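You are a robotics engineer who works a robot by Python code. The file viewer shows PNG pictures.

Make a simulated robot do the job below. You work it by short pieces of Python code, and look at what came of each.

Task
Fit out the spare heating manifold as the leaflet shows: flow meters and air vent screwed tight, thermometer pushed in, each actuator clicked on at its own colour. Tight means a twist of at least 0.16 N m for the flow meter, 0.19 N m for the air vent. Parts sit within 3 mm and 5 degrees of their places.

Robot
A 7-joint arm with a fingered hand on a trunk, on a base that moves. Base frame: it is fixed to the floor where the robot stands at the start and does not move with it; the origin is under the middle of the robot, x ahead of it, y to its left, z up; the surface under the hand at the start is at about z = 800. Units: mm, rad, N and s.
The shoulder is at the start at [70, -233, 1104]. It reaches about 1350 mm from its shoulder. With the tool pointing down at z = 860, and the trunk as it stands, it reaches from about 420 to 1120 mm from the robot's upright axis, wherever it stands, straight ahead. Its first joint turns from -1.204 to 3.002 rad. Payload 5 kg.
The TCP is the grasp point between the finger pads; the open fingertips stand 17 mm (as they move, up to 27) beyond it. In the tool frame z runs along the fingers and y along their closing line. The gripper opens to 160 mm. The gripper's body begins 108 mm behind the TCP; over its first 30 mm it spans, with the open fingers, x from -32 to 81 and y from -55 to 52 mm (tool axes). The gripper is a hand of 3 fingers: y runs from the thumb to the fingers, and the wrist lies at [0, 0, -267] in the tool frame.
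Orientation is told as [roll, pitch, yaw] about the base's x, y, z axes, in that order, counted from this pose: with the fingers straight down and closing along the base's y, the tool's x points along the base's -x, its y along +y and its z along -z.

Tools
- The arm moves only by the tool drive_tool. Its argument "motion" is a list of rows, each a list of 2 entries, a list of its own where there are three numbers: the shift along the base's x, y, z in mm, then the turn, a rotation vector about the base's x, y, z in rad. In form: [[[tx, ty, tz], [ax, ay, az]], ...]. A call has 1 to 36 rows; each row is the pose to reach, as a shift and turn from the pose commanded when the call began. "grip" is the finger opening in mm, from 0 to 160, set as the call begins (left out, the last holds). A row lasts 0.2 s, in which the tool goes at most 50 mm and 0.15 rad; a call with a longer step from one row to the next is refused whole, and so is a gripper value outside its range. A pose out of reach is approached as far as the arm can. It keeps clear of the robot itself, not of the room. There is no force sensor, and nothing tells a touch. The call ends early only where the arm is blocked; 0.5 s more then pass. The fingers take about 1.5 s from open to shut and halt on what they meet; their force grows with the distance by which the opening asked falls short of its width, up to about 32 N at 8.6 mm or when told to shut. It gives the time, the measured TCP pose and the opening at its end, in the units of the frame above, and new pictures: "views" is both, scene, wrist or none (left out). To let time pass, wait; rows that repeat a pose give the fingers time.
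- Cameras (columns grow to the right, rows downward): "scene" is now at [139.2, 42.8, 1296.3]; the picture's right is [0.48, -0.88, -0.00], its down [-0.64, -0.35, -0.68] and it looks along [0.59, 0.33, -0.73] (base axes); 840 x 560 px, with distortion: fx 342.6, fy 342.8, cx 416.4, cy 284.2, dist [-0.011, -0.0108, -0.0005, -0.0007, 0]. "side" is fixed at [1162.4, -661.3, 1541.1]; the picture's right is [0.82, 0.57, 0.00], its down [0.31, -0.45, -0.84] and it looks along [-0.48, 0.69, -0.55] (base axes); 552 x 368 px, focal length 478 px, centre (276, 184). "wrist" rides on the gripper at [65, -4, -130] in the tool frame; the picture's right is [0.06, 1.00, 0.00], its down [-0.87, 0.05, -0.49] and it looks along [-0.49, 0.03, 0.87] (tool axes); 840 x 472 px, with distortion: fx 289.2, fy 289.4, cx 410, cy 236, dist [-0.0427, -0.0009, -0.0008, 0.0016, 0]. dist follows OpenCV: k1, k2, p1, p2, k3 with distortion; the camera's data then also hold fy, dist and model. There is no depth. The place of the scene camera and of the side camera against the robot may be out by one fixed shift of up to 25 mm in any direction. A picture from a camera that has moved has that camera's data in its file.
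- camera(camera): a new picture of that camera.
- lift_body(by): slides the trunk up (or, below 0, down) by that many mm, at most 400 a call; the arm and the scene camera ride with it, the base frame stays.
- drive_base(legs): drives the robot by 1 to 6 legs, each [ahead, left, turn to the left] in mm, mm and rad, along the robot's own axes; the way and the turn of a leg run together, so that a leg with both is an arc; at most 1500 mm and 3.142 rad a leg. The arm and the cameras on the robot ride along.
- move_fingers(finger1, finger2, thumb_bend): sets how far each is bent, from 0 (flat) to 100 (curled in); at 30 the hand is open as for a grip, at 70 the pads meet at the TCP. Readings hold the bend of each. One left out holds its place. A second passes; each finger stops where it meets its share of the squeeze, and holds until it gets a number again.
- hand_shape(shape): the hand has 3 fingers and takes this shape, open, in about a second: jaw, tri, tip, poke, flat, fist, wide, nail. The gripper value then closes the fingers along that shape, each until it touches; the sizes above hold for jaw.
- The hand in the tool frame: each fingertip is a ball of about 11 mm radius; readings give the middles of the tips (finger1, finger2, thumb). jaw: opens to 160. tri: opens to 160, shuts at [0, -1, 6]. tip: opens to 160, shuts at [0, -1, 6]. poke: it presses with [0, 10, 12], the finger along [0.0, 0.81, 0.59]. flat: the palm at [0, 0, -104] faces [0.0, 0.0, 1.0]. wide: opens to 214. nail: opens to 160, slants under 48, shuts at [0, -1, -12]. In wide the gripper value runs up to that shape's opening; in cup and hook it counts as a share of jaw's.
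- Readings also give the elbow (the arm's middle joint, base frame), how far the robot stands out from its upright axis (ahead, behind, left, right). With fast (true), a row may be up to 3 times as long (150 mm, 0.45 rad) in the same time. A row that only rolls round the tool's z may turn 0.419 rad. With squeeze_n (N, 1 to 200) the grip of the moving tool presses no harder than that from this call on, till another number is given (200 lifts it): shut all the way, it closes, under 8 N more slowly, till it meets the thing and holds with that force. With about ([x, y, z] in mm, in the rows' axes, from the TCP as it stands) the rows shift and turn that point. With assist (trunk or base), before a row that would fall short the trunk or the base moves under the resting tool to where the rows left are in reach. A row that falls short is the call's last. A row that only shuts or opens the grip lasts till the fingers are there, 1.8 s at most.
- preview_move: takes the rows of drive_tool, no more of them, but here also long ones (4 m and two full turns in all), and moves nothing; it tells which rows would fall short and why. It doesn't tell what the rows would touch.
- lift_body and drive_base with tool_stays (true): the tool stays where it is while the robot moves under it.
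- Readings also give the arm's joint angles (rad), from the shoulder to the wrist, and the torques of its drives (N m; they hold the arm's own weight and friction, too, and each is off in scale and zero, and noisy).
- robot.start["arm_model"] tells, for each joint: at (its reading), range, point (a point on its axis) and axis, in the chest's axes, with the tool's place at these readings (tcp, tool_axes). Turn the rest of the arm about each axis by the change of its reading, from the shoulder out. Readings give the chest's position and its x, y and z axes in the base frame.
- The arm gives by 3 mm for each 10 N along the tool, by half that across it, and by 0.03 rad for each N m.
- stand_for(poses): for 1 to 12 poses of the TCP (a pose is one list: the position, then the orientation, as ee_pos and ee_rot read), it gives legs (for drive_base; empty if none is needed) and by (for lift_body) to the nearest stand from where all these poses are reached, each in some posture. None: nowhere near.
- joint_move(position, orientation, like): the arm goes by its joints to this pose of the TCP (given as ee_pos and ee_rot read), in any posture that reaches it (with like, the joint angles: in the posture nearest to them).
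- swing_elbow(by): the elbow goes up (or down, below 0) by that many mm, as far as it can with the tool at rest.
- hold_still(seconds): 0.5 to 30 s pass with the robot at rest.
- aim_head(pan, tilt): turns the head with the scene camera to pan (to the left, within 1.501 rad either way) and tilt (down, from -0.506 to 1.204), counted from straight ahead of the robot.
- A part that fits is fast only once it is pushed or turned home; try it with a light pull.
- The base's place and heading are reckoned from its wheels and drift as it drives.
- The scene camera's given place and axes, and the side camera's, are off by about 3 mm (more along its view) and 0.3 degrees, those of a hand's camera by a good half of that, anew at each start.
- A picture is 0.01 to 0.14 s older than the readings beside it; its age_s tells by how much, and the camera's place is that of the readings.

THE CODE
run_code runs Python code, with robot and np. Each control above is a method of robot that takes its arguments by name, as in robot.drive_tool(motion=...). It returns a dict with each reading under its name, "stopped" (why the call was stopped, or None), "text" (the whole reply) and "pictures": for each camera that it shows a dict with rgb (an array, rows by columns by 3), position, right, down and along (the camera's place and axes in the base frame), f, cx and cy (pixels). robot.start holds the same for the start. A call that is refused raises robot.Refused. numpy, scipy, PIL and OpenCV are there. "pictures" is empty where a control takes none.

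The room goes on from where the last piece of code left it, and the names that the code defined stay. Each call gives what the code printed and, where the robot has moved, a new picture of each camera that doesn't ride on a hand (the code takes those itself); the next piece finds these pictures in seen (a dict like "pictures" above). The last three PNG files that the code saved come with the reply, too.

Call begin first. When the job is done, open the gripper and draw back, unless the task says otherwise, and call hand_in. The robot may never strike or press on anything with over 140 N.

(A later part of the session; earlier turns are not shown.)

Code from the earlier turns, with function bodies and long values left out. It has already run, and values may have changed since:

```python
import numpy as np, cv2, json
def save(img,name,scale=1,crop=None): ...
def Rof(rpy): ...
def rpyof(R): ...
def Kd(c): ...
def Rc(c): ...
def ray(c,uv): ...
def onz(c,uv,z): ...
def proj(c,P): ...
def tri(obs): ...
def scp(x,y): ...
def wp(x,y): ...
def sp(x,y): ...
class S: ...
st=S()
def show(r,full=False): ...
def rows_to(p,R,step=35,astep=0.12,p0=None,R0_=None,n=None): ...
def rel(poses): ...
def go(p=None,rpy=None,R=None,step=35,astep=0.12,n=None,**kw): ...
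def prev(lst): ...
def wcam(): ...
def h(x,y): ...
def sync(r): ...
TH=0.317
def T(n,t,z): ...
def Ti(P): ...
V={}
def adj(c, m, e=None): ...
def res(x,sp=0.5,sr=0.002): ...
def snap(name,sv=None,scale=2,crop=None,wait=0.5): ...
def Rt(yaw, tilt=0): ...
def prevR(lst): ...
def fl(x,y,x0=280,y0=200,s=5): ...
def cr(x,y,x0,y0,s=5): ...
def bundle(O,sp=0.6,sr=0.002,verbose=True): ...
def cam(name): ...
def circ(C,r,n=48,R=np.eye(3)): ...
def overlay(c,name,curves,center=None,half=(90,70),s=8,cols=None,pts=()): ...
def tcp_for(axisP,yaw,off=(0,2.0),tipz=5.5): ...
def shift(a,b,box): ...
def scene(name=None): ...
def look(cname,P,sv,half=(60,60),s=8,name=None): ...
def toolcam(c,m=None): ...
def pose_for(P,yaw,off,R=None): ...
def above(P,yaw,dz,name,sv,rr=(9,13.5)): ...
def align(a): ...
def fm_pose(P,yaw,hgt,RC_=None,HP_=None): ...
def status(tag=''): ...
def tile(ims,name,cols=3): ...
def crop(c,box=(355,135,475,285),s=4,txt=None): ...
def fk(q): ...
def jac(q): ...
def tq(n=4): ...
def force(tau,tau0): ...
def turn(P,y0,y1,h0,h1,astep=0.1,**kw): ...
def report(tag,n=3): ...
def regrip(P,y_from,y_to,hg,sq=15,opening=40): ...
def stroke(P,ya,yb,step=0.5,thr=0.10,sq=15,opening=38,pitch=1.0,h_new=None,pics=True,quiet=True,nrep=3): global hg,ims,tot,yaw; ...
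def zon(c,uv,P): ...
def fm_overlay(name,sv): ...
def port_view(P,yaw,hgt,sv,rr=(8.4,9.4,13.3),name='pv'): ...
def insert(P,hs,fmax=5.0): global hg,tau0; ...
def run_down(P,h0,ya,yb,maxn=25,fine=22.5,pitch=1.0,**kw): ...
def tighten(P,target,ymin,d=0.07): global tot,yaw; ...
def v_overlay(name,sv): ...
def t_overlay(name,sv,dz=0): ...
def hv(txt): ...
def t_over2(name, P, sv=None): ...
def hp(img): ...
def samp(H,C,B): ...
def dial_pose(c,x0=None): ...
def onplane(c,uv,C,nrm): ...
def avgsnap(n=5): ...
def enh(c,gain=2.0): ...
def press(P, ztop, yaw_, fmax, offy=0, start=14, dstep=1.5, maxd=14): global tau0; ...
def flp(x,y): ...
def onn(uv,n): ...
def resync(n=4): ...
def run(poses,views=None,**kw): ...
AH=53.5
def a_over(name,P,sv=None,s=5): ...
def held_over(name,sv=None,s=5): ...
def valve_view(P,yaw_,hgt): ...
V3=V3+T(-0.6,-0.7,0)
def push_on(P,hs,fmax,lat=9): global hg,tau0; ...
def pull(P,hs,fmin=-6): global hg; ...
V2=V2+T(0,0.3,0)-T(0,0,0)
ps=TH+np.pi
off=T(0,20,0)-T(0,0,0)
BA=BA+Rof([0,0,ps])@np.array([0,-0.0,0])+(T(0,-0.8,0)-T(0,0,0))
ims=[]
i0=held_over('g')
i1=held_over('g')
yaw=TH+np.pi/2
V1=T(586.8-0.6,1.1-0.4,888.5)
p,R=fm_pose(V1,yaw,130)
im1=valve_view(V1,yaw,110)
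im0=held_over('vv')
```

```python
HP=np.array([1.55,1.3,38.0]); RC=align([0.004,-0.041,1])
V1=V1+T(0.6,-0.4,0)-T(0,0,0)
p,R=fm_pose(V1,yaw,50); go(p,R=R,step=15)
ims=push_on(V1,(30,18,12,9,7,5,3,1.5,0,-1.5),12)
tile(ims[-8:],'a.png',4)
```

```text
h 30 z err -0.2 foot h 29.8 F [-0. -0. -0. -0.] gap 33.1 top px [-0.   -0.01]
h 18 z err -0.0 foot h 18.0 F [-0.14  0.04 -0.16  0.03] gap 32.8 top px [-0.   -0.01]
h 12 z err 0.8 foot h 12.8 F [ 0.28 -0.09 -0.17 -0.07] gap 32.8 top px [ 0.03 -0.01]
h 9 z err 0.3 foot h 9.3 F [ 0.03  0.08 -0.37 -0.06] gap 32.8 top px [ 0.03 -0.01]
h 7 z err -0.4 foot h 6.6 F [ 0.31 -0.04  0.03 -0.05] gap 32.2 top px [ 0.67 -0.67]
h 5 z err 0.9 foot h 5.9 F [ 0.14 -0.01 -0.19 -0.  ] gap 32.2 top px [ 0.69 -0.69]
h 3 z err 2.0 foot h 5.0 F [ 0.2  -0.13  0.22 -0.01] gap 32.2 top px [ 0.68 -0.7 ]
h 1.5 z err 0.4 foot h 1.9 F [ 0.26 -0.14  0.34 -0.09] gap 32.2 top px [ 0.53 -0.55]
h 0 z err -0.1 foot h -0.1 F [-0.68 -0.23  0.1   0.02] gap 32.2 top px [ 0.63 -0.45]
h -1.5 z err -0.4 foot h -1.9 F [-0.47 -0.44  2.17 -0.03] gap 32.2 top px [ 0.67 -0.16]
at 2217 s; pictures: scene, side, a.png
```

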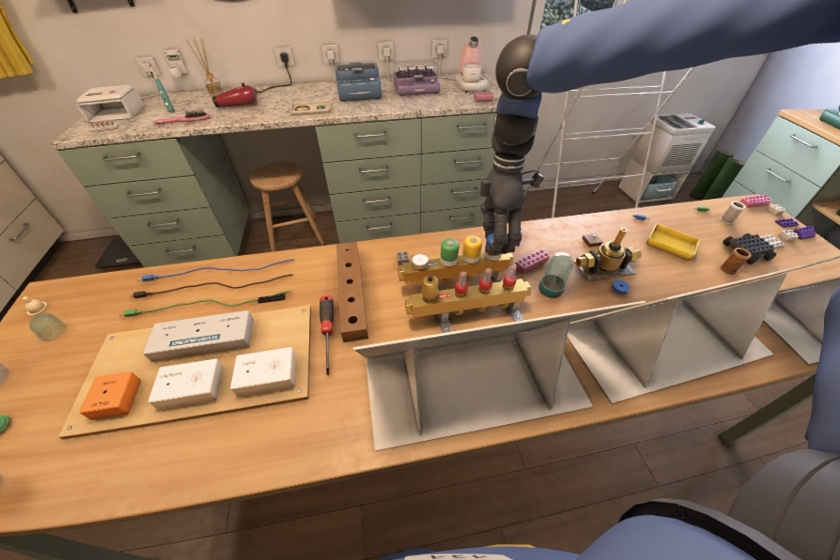

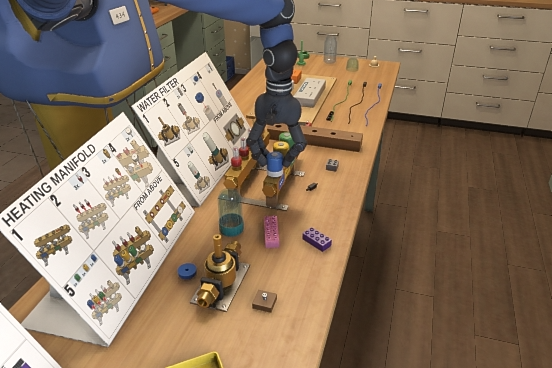

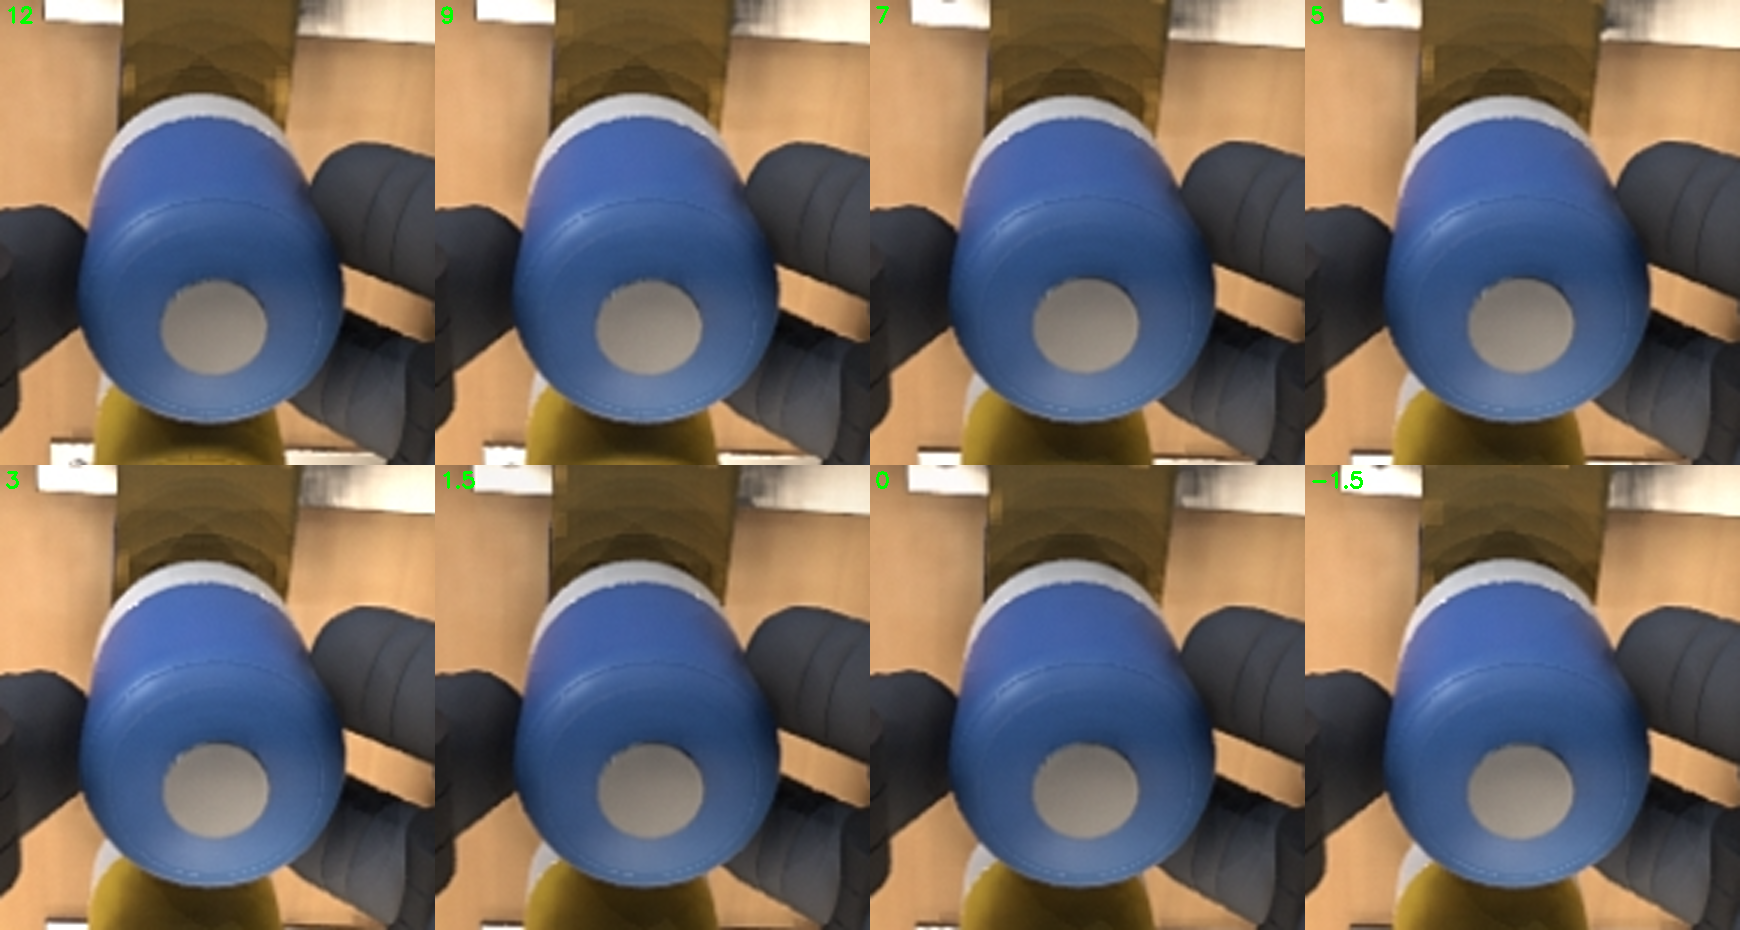

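```python
ims=push_on(V1,(-2.5,-3.5,-4.5,-5.5,-6.5,-7.5,-8.5,-9.5,-10.5,-11.5),20)
print('pull')
ok=pull(V1,(-5,-2,-0.5,1,2,3,4),-5); print(ok)
tile(ims[-4:],'a.png',4)
```

```text
h -2.5 z err 1.0 foot h -1.5 F [-1.98 -1.43  6.28 -0.03] gap 32.3 top px [ 0.93 -0.07]
h -3.5 z err 1.9 foot h -1.6 F [-1.9  -1.33  7.54 -0.09] gap 32.8 top px [0.97 0.02]
h -4.5 z err 2.7 foot h -1.8 F [-2.63 -1.34 10.18 -0.07] gap 32.9 top px [1.02 0.08]
h -5.5 z err 3.5 foot h -2.0 F [-3.17 -1.56 12.56 -0.04] gap 33.0 top px [1.06 0.22]
h -6.5 z err 4.3 foot h -2.2 F [-3.37 -1.59 14.62 -0.08] gap 33.1 top px [1.32 0.45]
h -7.5 z err 5.1 foot h -2.4 F [-3.69 -1.86 16.88 -0.04] gap 33.2 top px [1.77 0.75]
h -8.5 z err 7.1 foot h -1.4 F [-3.12 -2.03 19.66 -0.02] gap 34.2 top px [3.02 1.05]
h -9.5 z err 8.0 foot h -1.5 F [-2.08 -2.9  20.77 -0.05] gap 34.2 top px [2.93 1.08]
pull
h -5 foot h -1.1 F [ 0.36 -1.29 10.94 -0.02] gap 33.9 top px [2.48 0.64]
h -2 foot h -0.8 F [ 1.55 -1.42  6.06 -0.01] gap 33.7 top px [2.01 0.26]
h -0.5 foot h 0.1 F [ 2.41 -1.5   3.77 -0.03] gap 33.7 top px [1.69 0.13]
h 1 foot h 0.5 F [-0.26 -0.61 -1.47 -0.03] gap 33.4 top px [ 1.94 -0.23]
h 2 foot h 0.6 F [ 2.14 -1.57 -2.76  0.02] gap 33.2 top px [ 1.21 -0.42]
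h 3 foot h 0.4 F [ 0.21 -0.83 -6.19  0.  ] gap 32.9 top px [ 1.63 -0.53]
True
at 2257 s; pictures: scene, side, a.png
```

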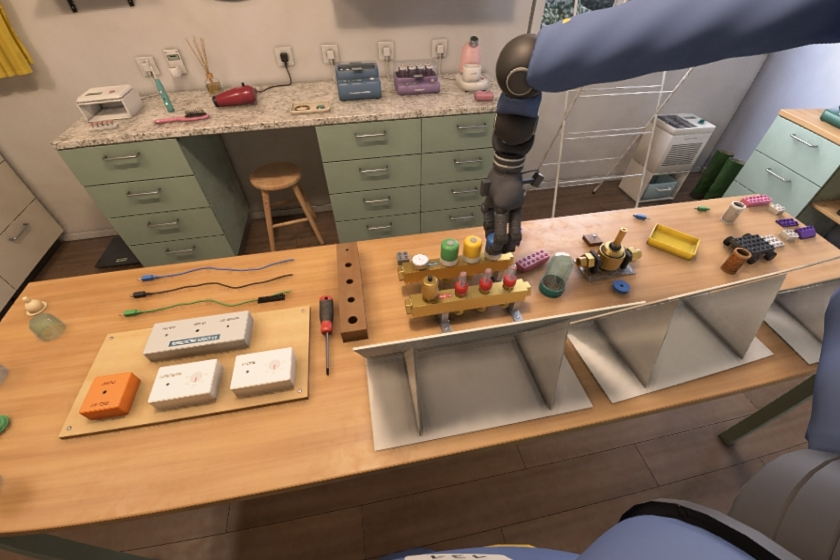

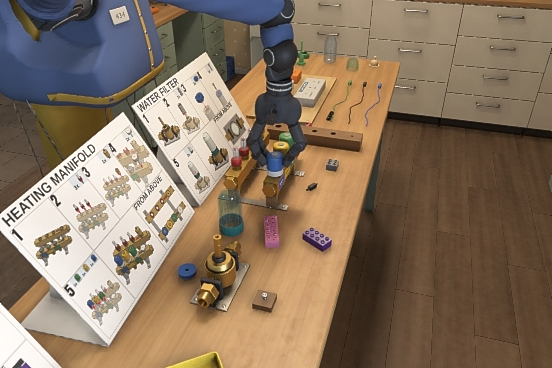

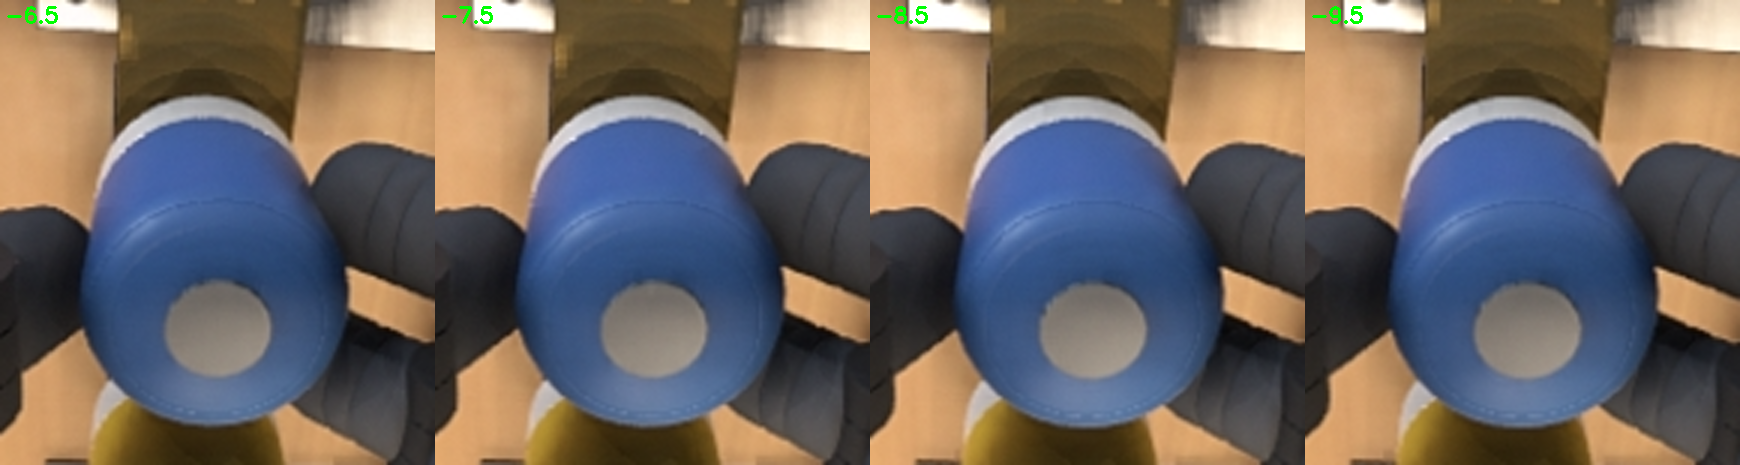

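```python
_=push_on(V1,(-1,-4,-7),30)
p,R=fm_pose(V1,yaw,-0.5); go(p,R=R,step=2)
go(grip=52); robot.hold_still(seconds=0.5); snap('r0'); status()
go(st.p+[0,0,60],step=10); snap('r1'); status()
go(st.p+[0,0,60],step=20); snap('r2'); status()
tile([crop(V[k],(310,90,520,330),s=3,txt=k) for k in ('r0','r1','r2')],'a.png',3)
save(V['r2']['rgb'],'b.png',2)
```

```text
h -1 z err 1.0 foot h -0.0 F [-1.18 -0.9   2.29  0.04] gap 32.9 top px [ 1.9  -0.16]
h -4 z err 3.3 foot h -0.7 F [ 0.37 -2.04  9.72  0.04] gap 33.2 top px [1.79 0.08]
h -7 z err 5.9 foot h -1.1 F [-0.48 -2.8  14.9   0.07] gap 33.2 top px [2.   0.37]
 err [-0.68 -0.01  0.28] rot err [-2. -1. -5.] z 926.2 gap 53.0 tq [38.25, -21.03, 18.74, -7.02, 0.15, -0.11, 0.55]
 err [1.46 0.76 0.88] rot err [-2. -1. -8.] z 986.8 gap 53.0 tq [37.54, -22.24, 18.78, -7.59, 0.11, -0.22, 0.5]
 err [-0.15  1.61  1.18] rot err [-1. -0. -6.] z 1047.1 gap 53.0 tq [36.7, -23.67, 18.34, -9.46, -0.08, -0.22, 0.36]
at 2273 s; pictures: scene, side, a.png, b.png
```

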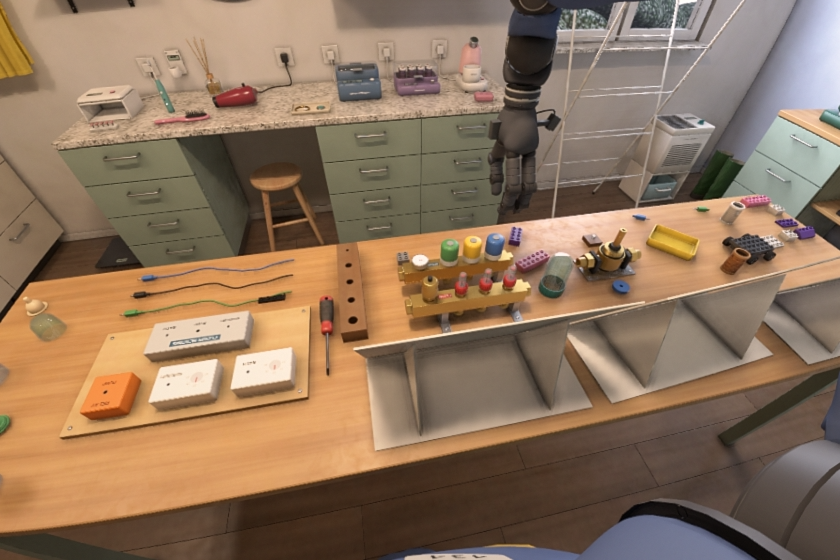

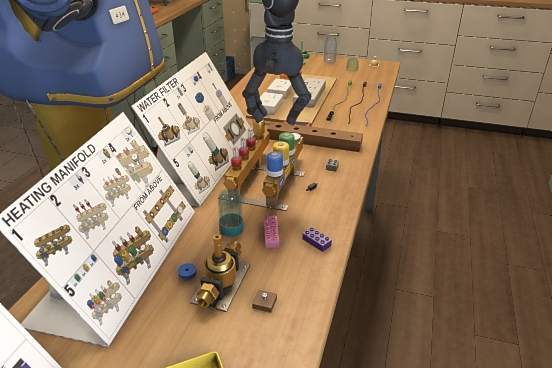

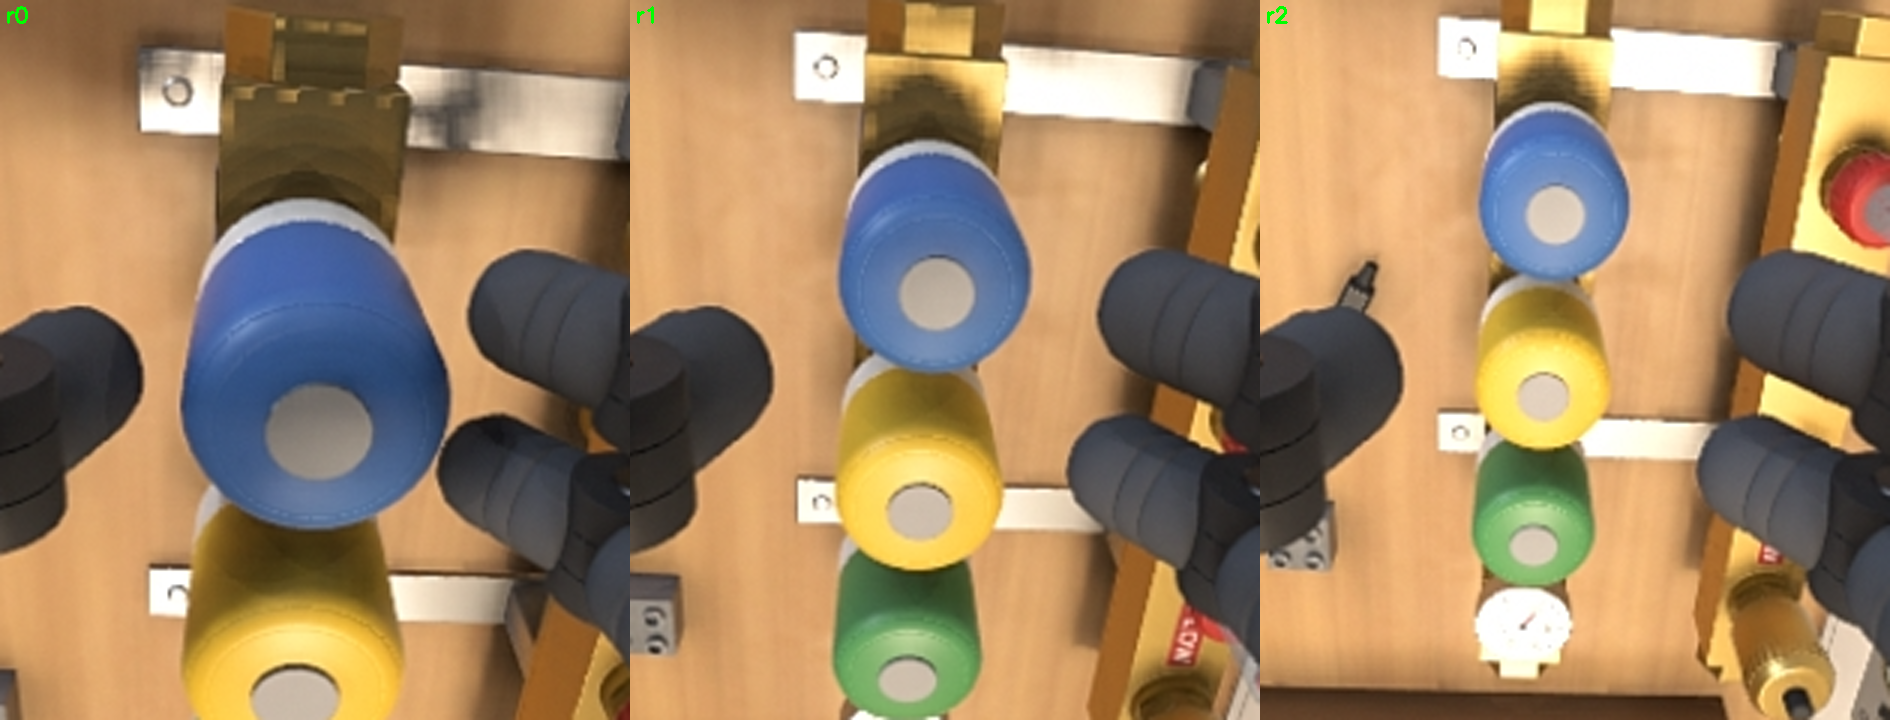

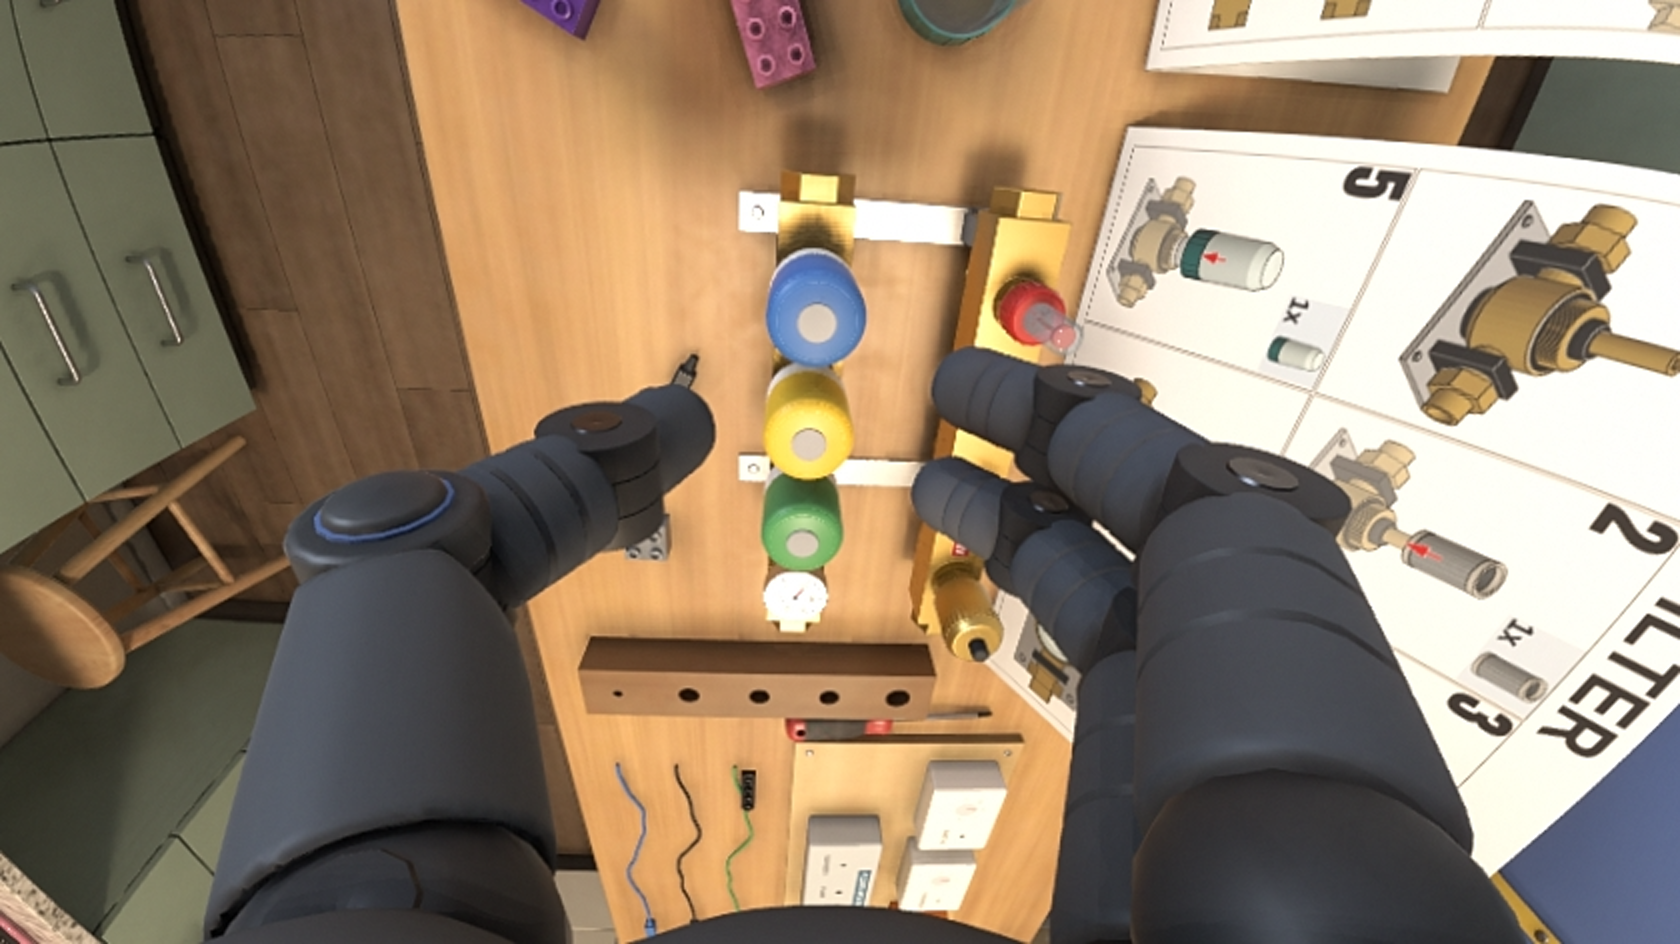

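```python
resync()
Rv=Rt(TH+np.pi-0.01,0.5)
prevR([(T(680,100,1050),Rv),(T(685,100,950),Rv),(T(685,100,880),Rv)])
go(T(680,100,1050),R=Rv,grip=150); status()
go(T(685,100,950),R=Rv,step=25); status(); snap('f0')
go(T(685,100,880),R=Rv,step=15); status(); snap('f1')
save(V['f0']['rgb'],'a.png',2)
save(V['f1']['rgb'],'b.png',4,(200,20,660,300))
```

```text
resync [-0.72 -0.13  0.05] [-0.45 -0.06 -5.21]
would fall short: row 1 (row 1: joint 3, 5 at its end (1 is at the shoulder); short by 3.0 mm and 0.035 rad; another posture of the arm reaches the last pose; with assist the robot looks for a place from which the rows are in reach)
fingertips at the last pose, as now bent (base frame): [[641.0, 277.0, 868.0], [616.0, 270.0, 882.0], [606.0, 344.0, 876.0]]
SHORT: ['out of reach, approached as far as the arm can: row 14 (row 14: joint 3, 5 at its end (1 is at the shoulder); short by 4.0 mm and 0.035 rad)']
 err [0. 0. 0.] rot err [0. 0. 0.] z 1049.9 gap 150.2 tq [51.93, -11.84, 10.35, -14.4, -0.9, 0.17, 0.66]
 err [ 1.53  2.08 -0.5 ] rot err [-2.  5. -2.] z 949.5 gap 150.2 tq [54.19, -10.08, 10.4, -13.45, -0.76, 0.28, 0.44]
 err [ 1.11  3.38 -1.  ] rot err [-1.  7. -1.] z 879.0 gap 150.2 tq [55.54, -9.5, 11.25, -11.15, -0.72, 0.19, 0.53]
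at 2285 s; pictures: scene, side, a.png, b.png
```

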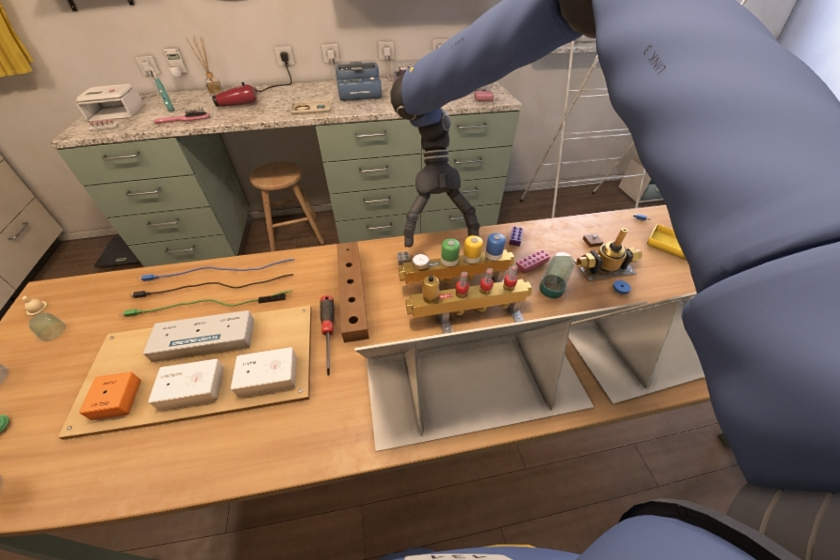

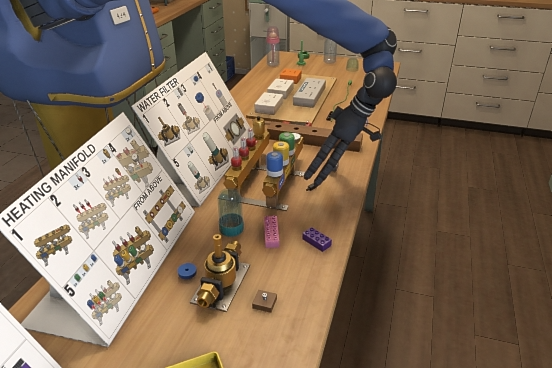

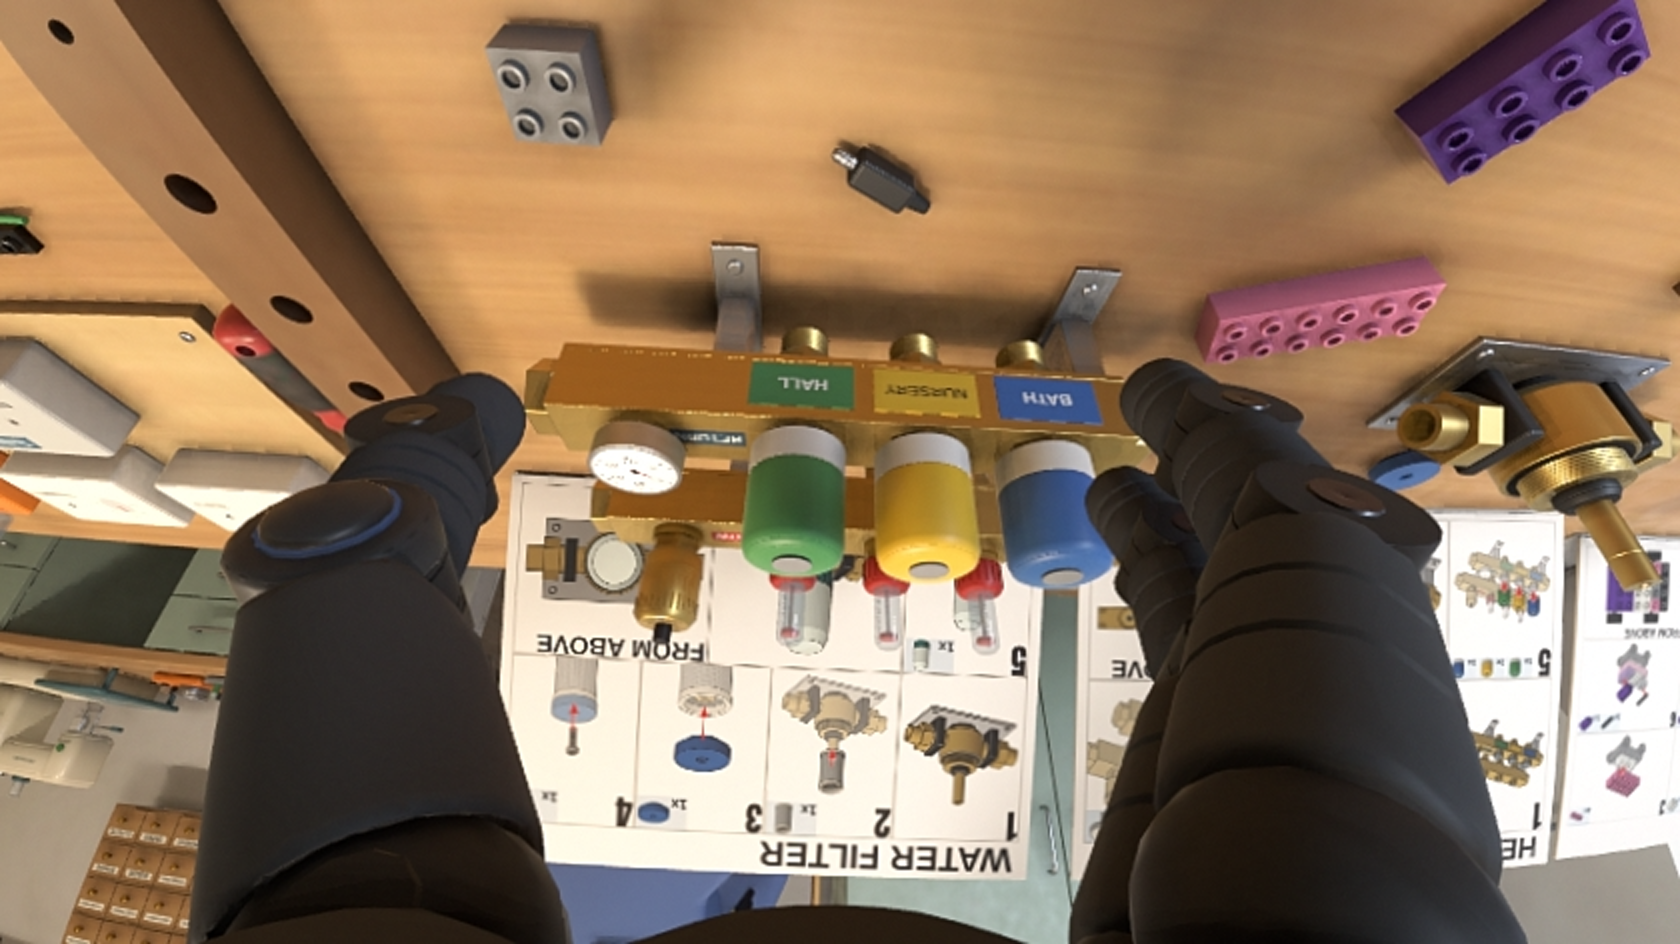

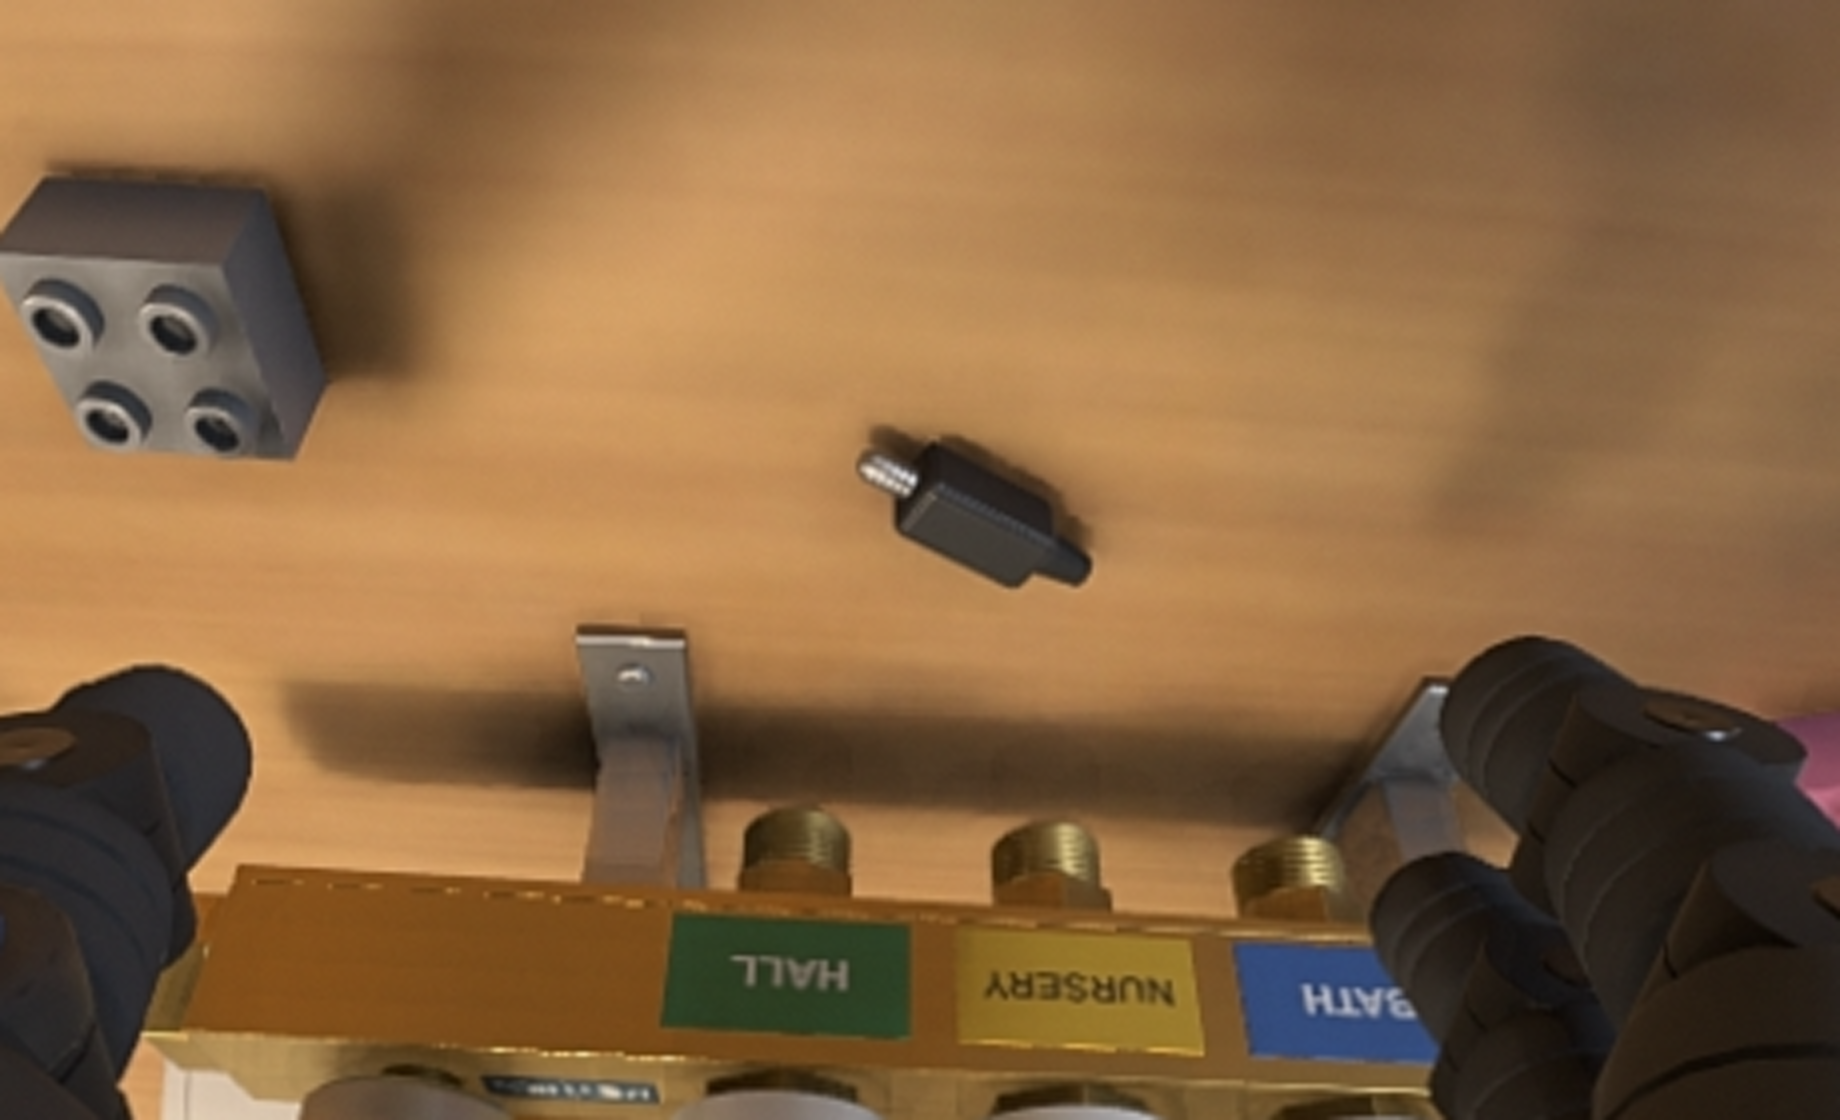

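```python
from PIL import Image
c=cam('f1')
cs=[]
for P in (V1,V2,V3):
    cs+= [circ(P,20.6),circ(P+[0,0,AH],7.7)]
print([Ti(P) for P in (V1,V2,V3)])
im=overlay(c,None,cs,center=(430,330),half=(220,90),s=4)
Image.fromarray(np.ascontiguousarray(im[::-1,::-1]).astype(np.uint8)).save('a.png')
Image.fromarray(np.ascontiguousarray(V['f1']['rgb'][::-1,::-1])).resize((1680,944),Image.BICUBIC).save('b.png')
go(T(685,100,950),R=Rv,step=15); status()
go(T(680,110,1040),R=Rt(TH+np.pi-0.2,0.3),step=20); status()
go(T(620,120,1110),R=Rof([0,0,TH+np.pi/2]),step=25); status()
```

```text
[array([586.8,   0.3, 888.5]), array([586.7,  55.6, 888.5]), array([587.2, 110.1, 888.5])]
 err [-0.12  1.89 -1.2 ] rot err [ 1.  2. -1.] z 948.8 gap 150.2 tq [53.71, -10.75, 10.32, -12.83, -0.84, 0.16, 0.6]
 err [ 1.71  1.45 -0.2 ] rot err [-7. -1. -1.] z 1039.8 gap 150.2 tq [47.57, -14.61, 14.88, -12.39, -0.18, 0.1, 0.56]
 err [ 1.07  1.98 -0.5 ] rot err [ 6.  2. -4.] z 1109.5 gap 150.2 tq [39.32, -16.88, 17.31, -10.98, 0.1, -0.25, 0.56]
at 2290 s; pictures: scene, side, a.png, b.png
```

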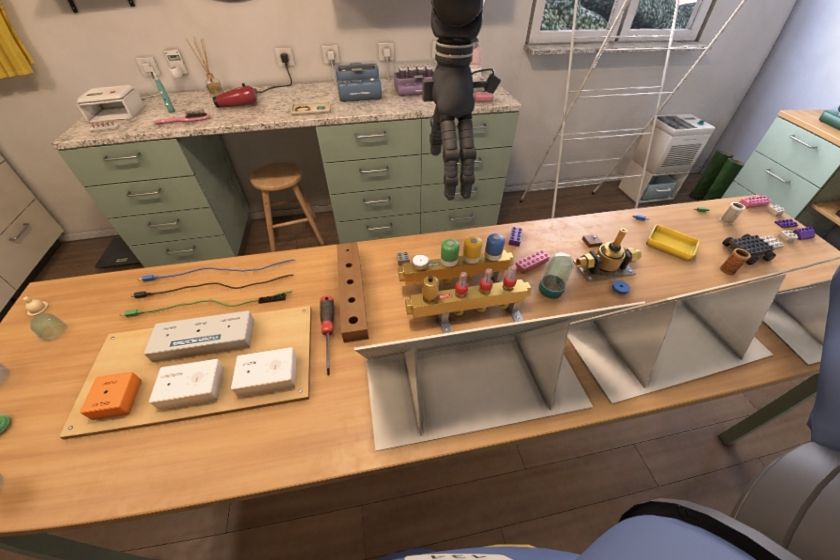

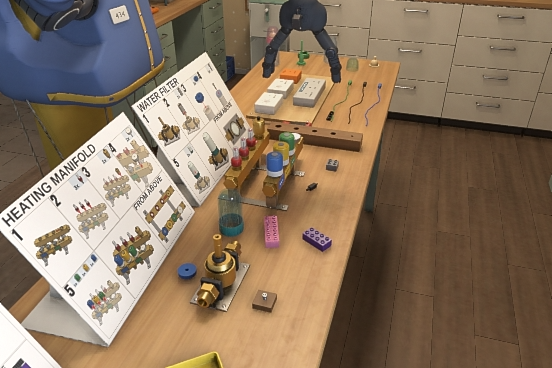

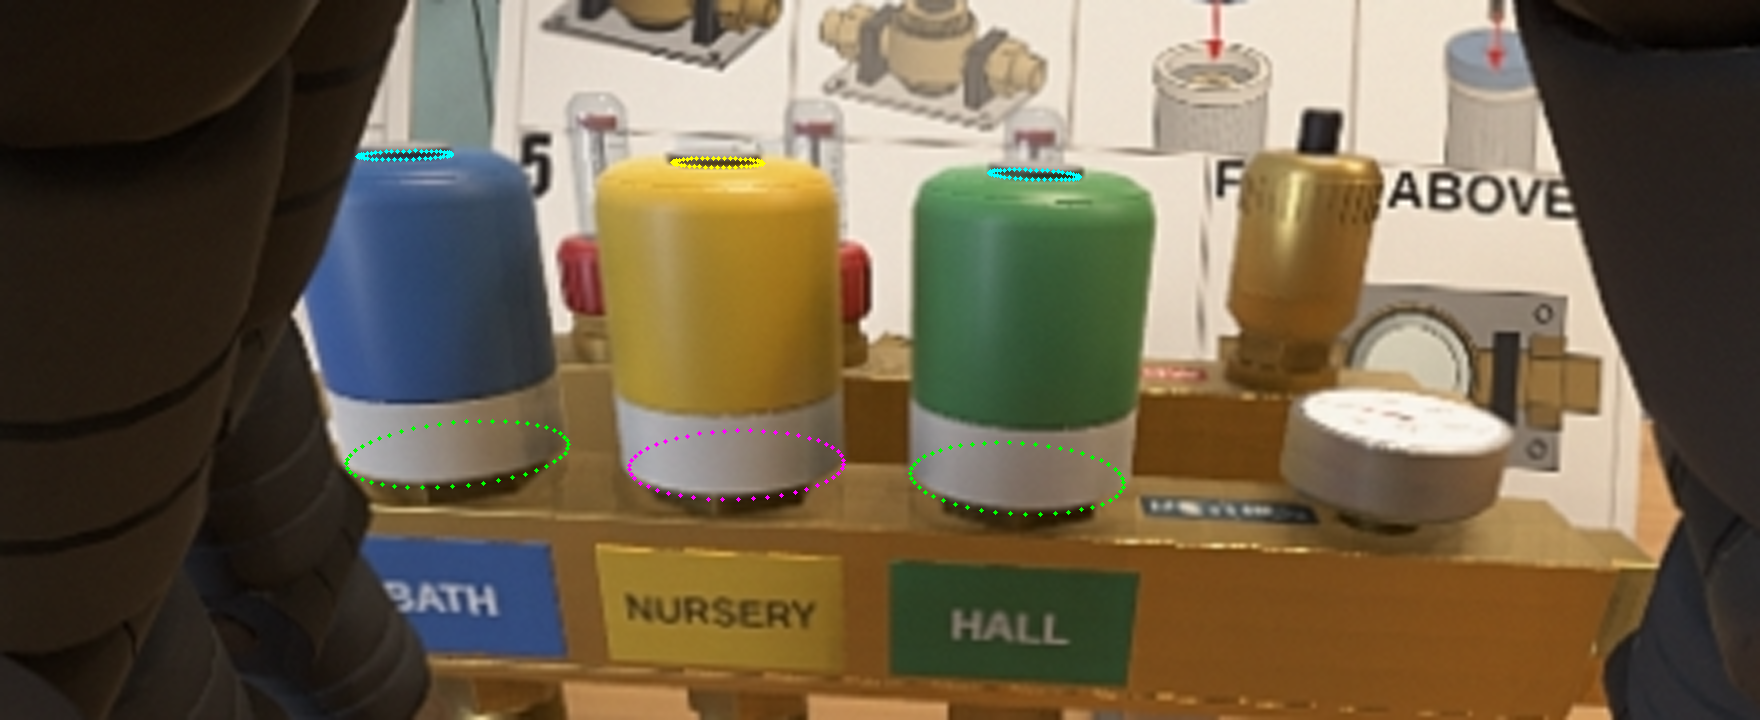

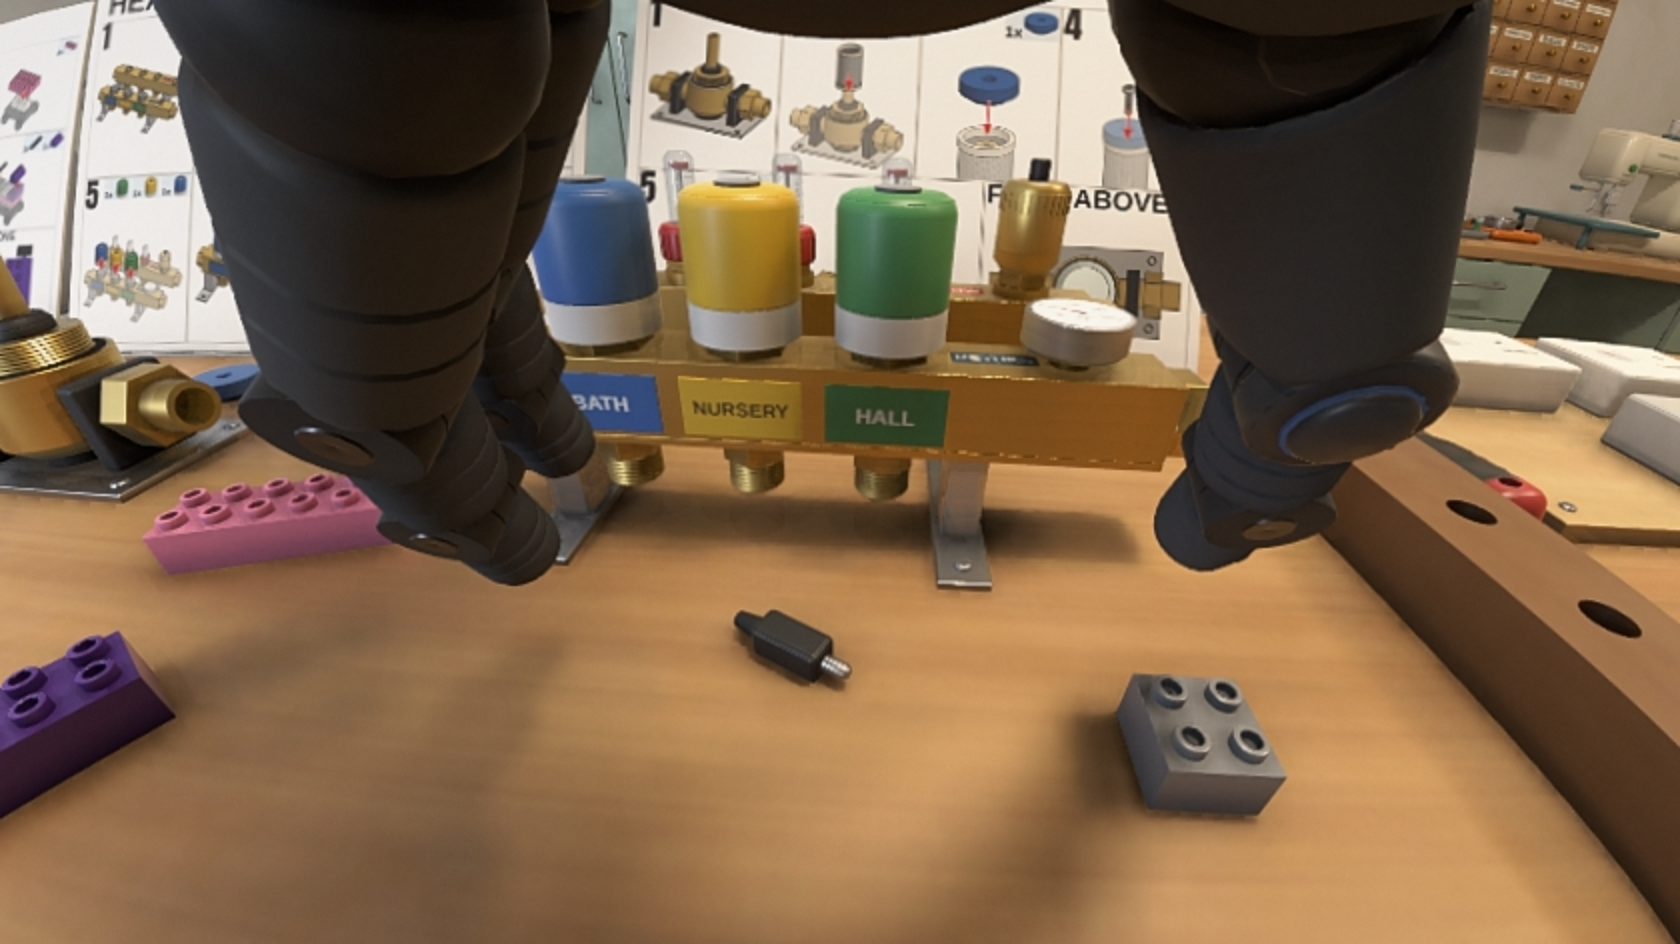

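```python
robot.hold_still(seconds=3)
s1=robot.camera(camera='side')['pictures']['side']['rgb']
s0=robot.start['pictures']['side']['rgb']
import cv2
tile([cv2.resize(s,None,fx=1.7,fy=1.7,interpolation=cv2.INTER_CUBIC) for s in (s0,s1)],'a.png',2)
snap('fin','b.png',2)
```

```text
at 2294 s; pictures: scene, side, a.png, b.png
```

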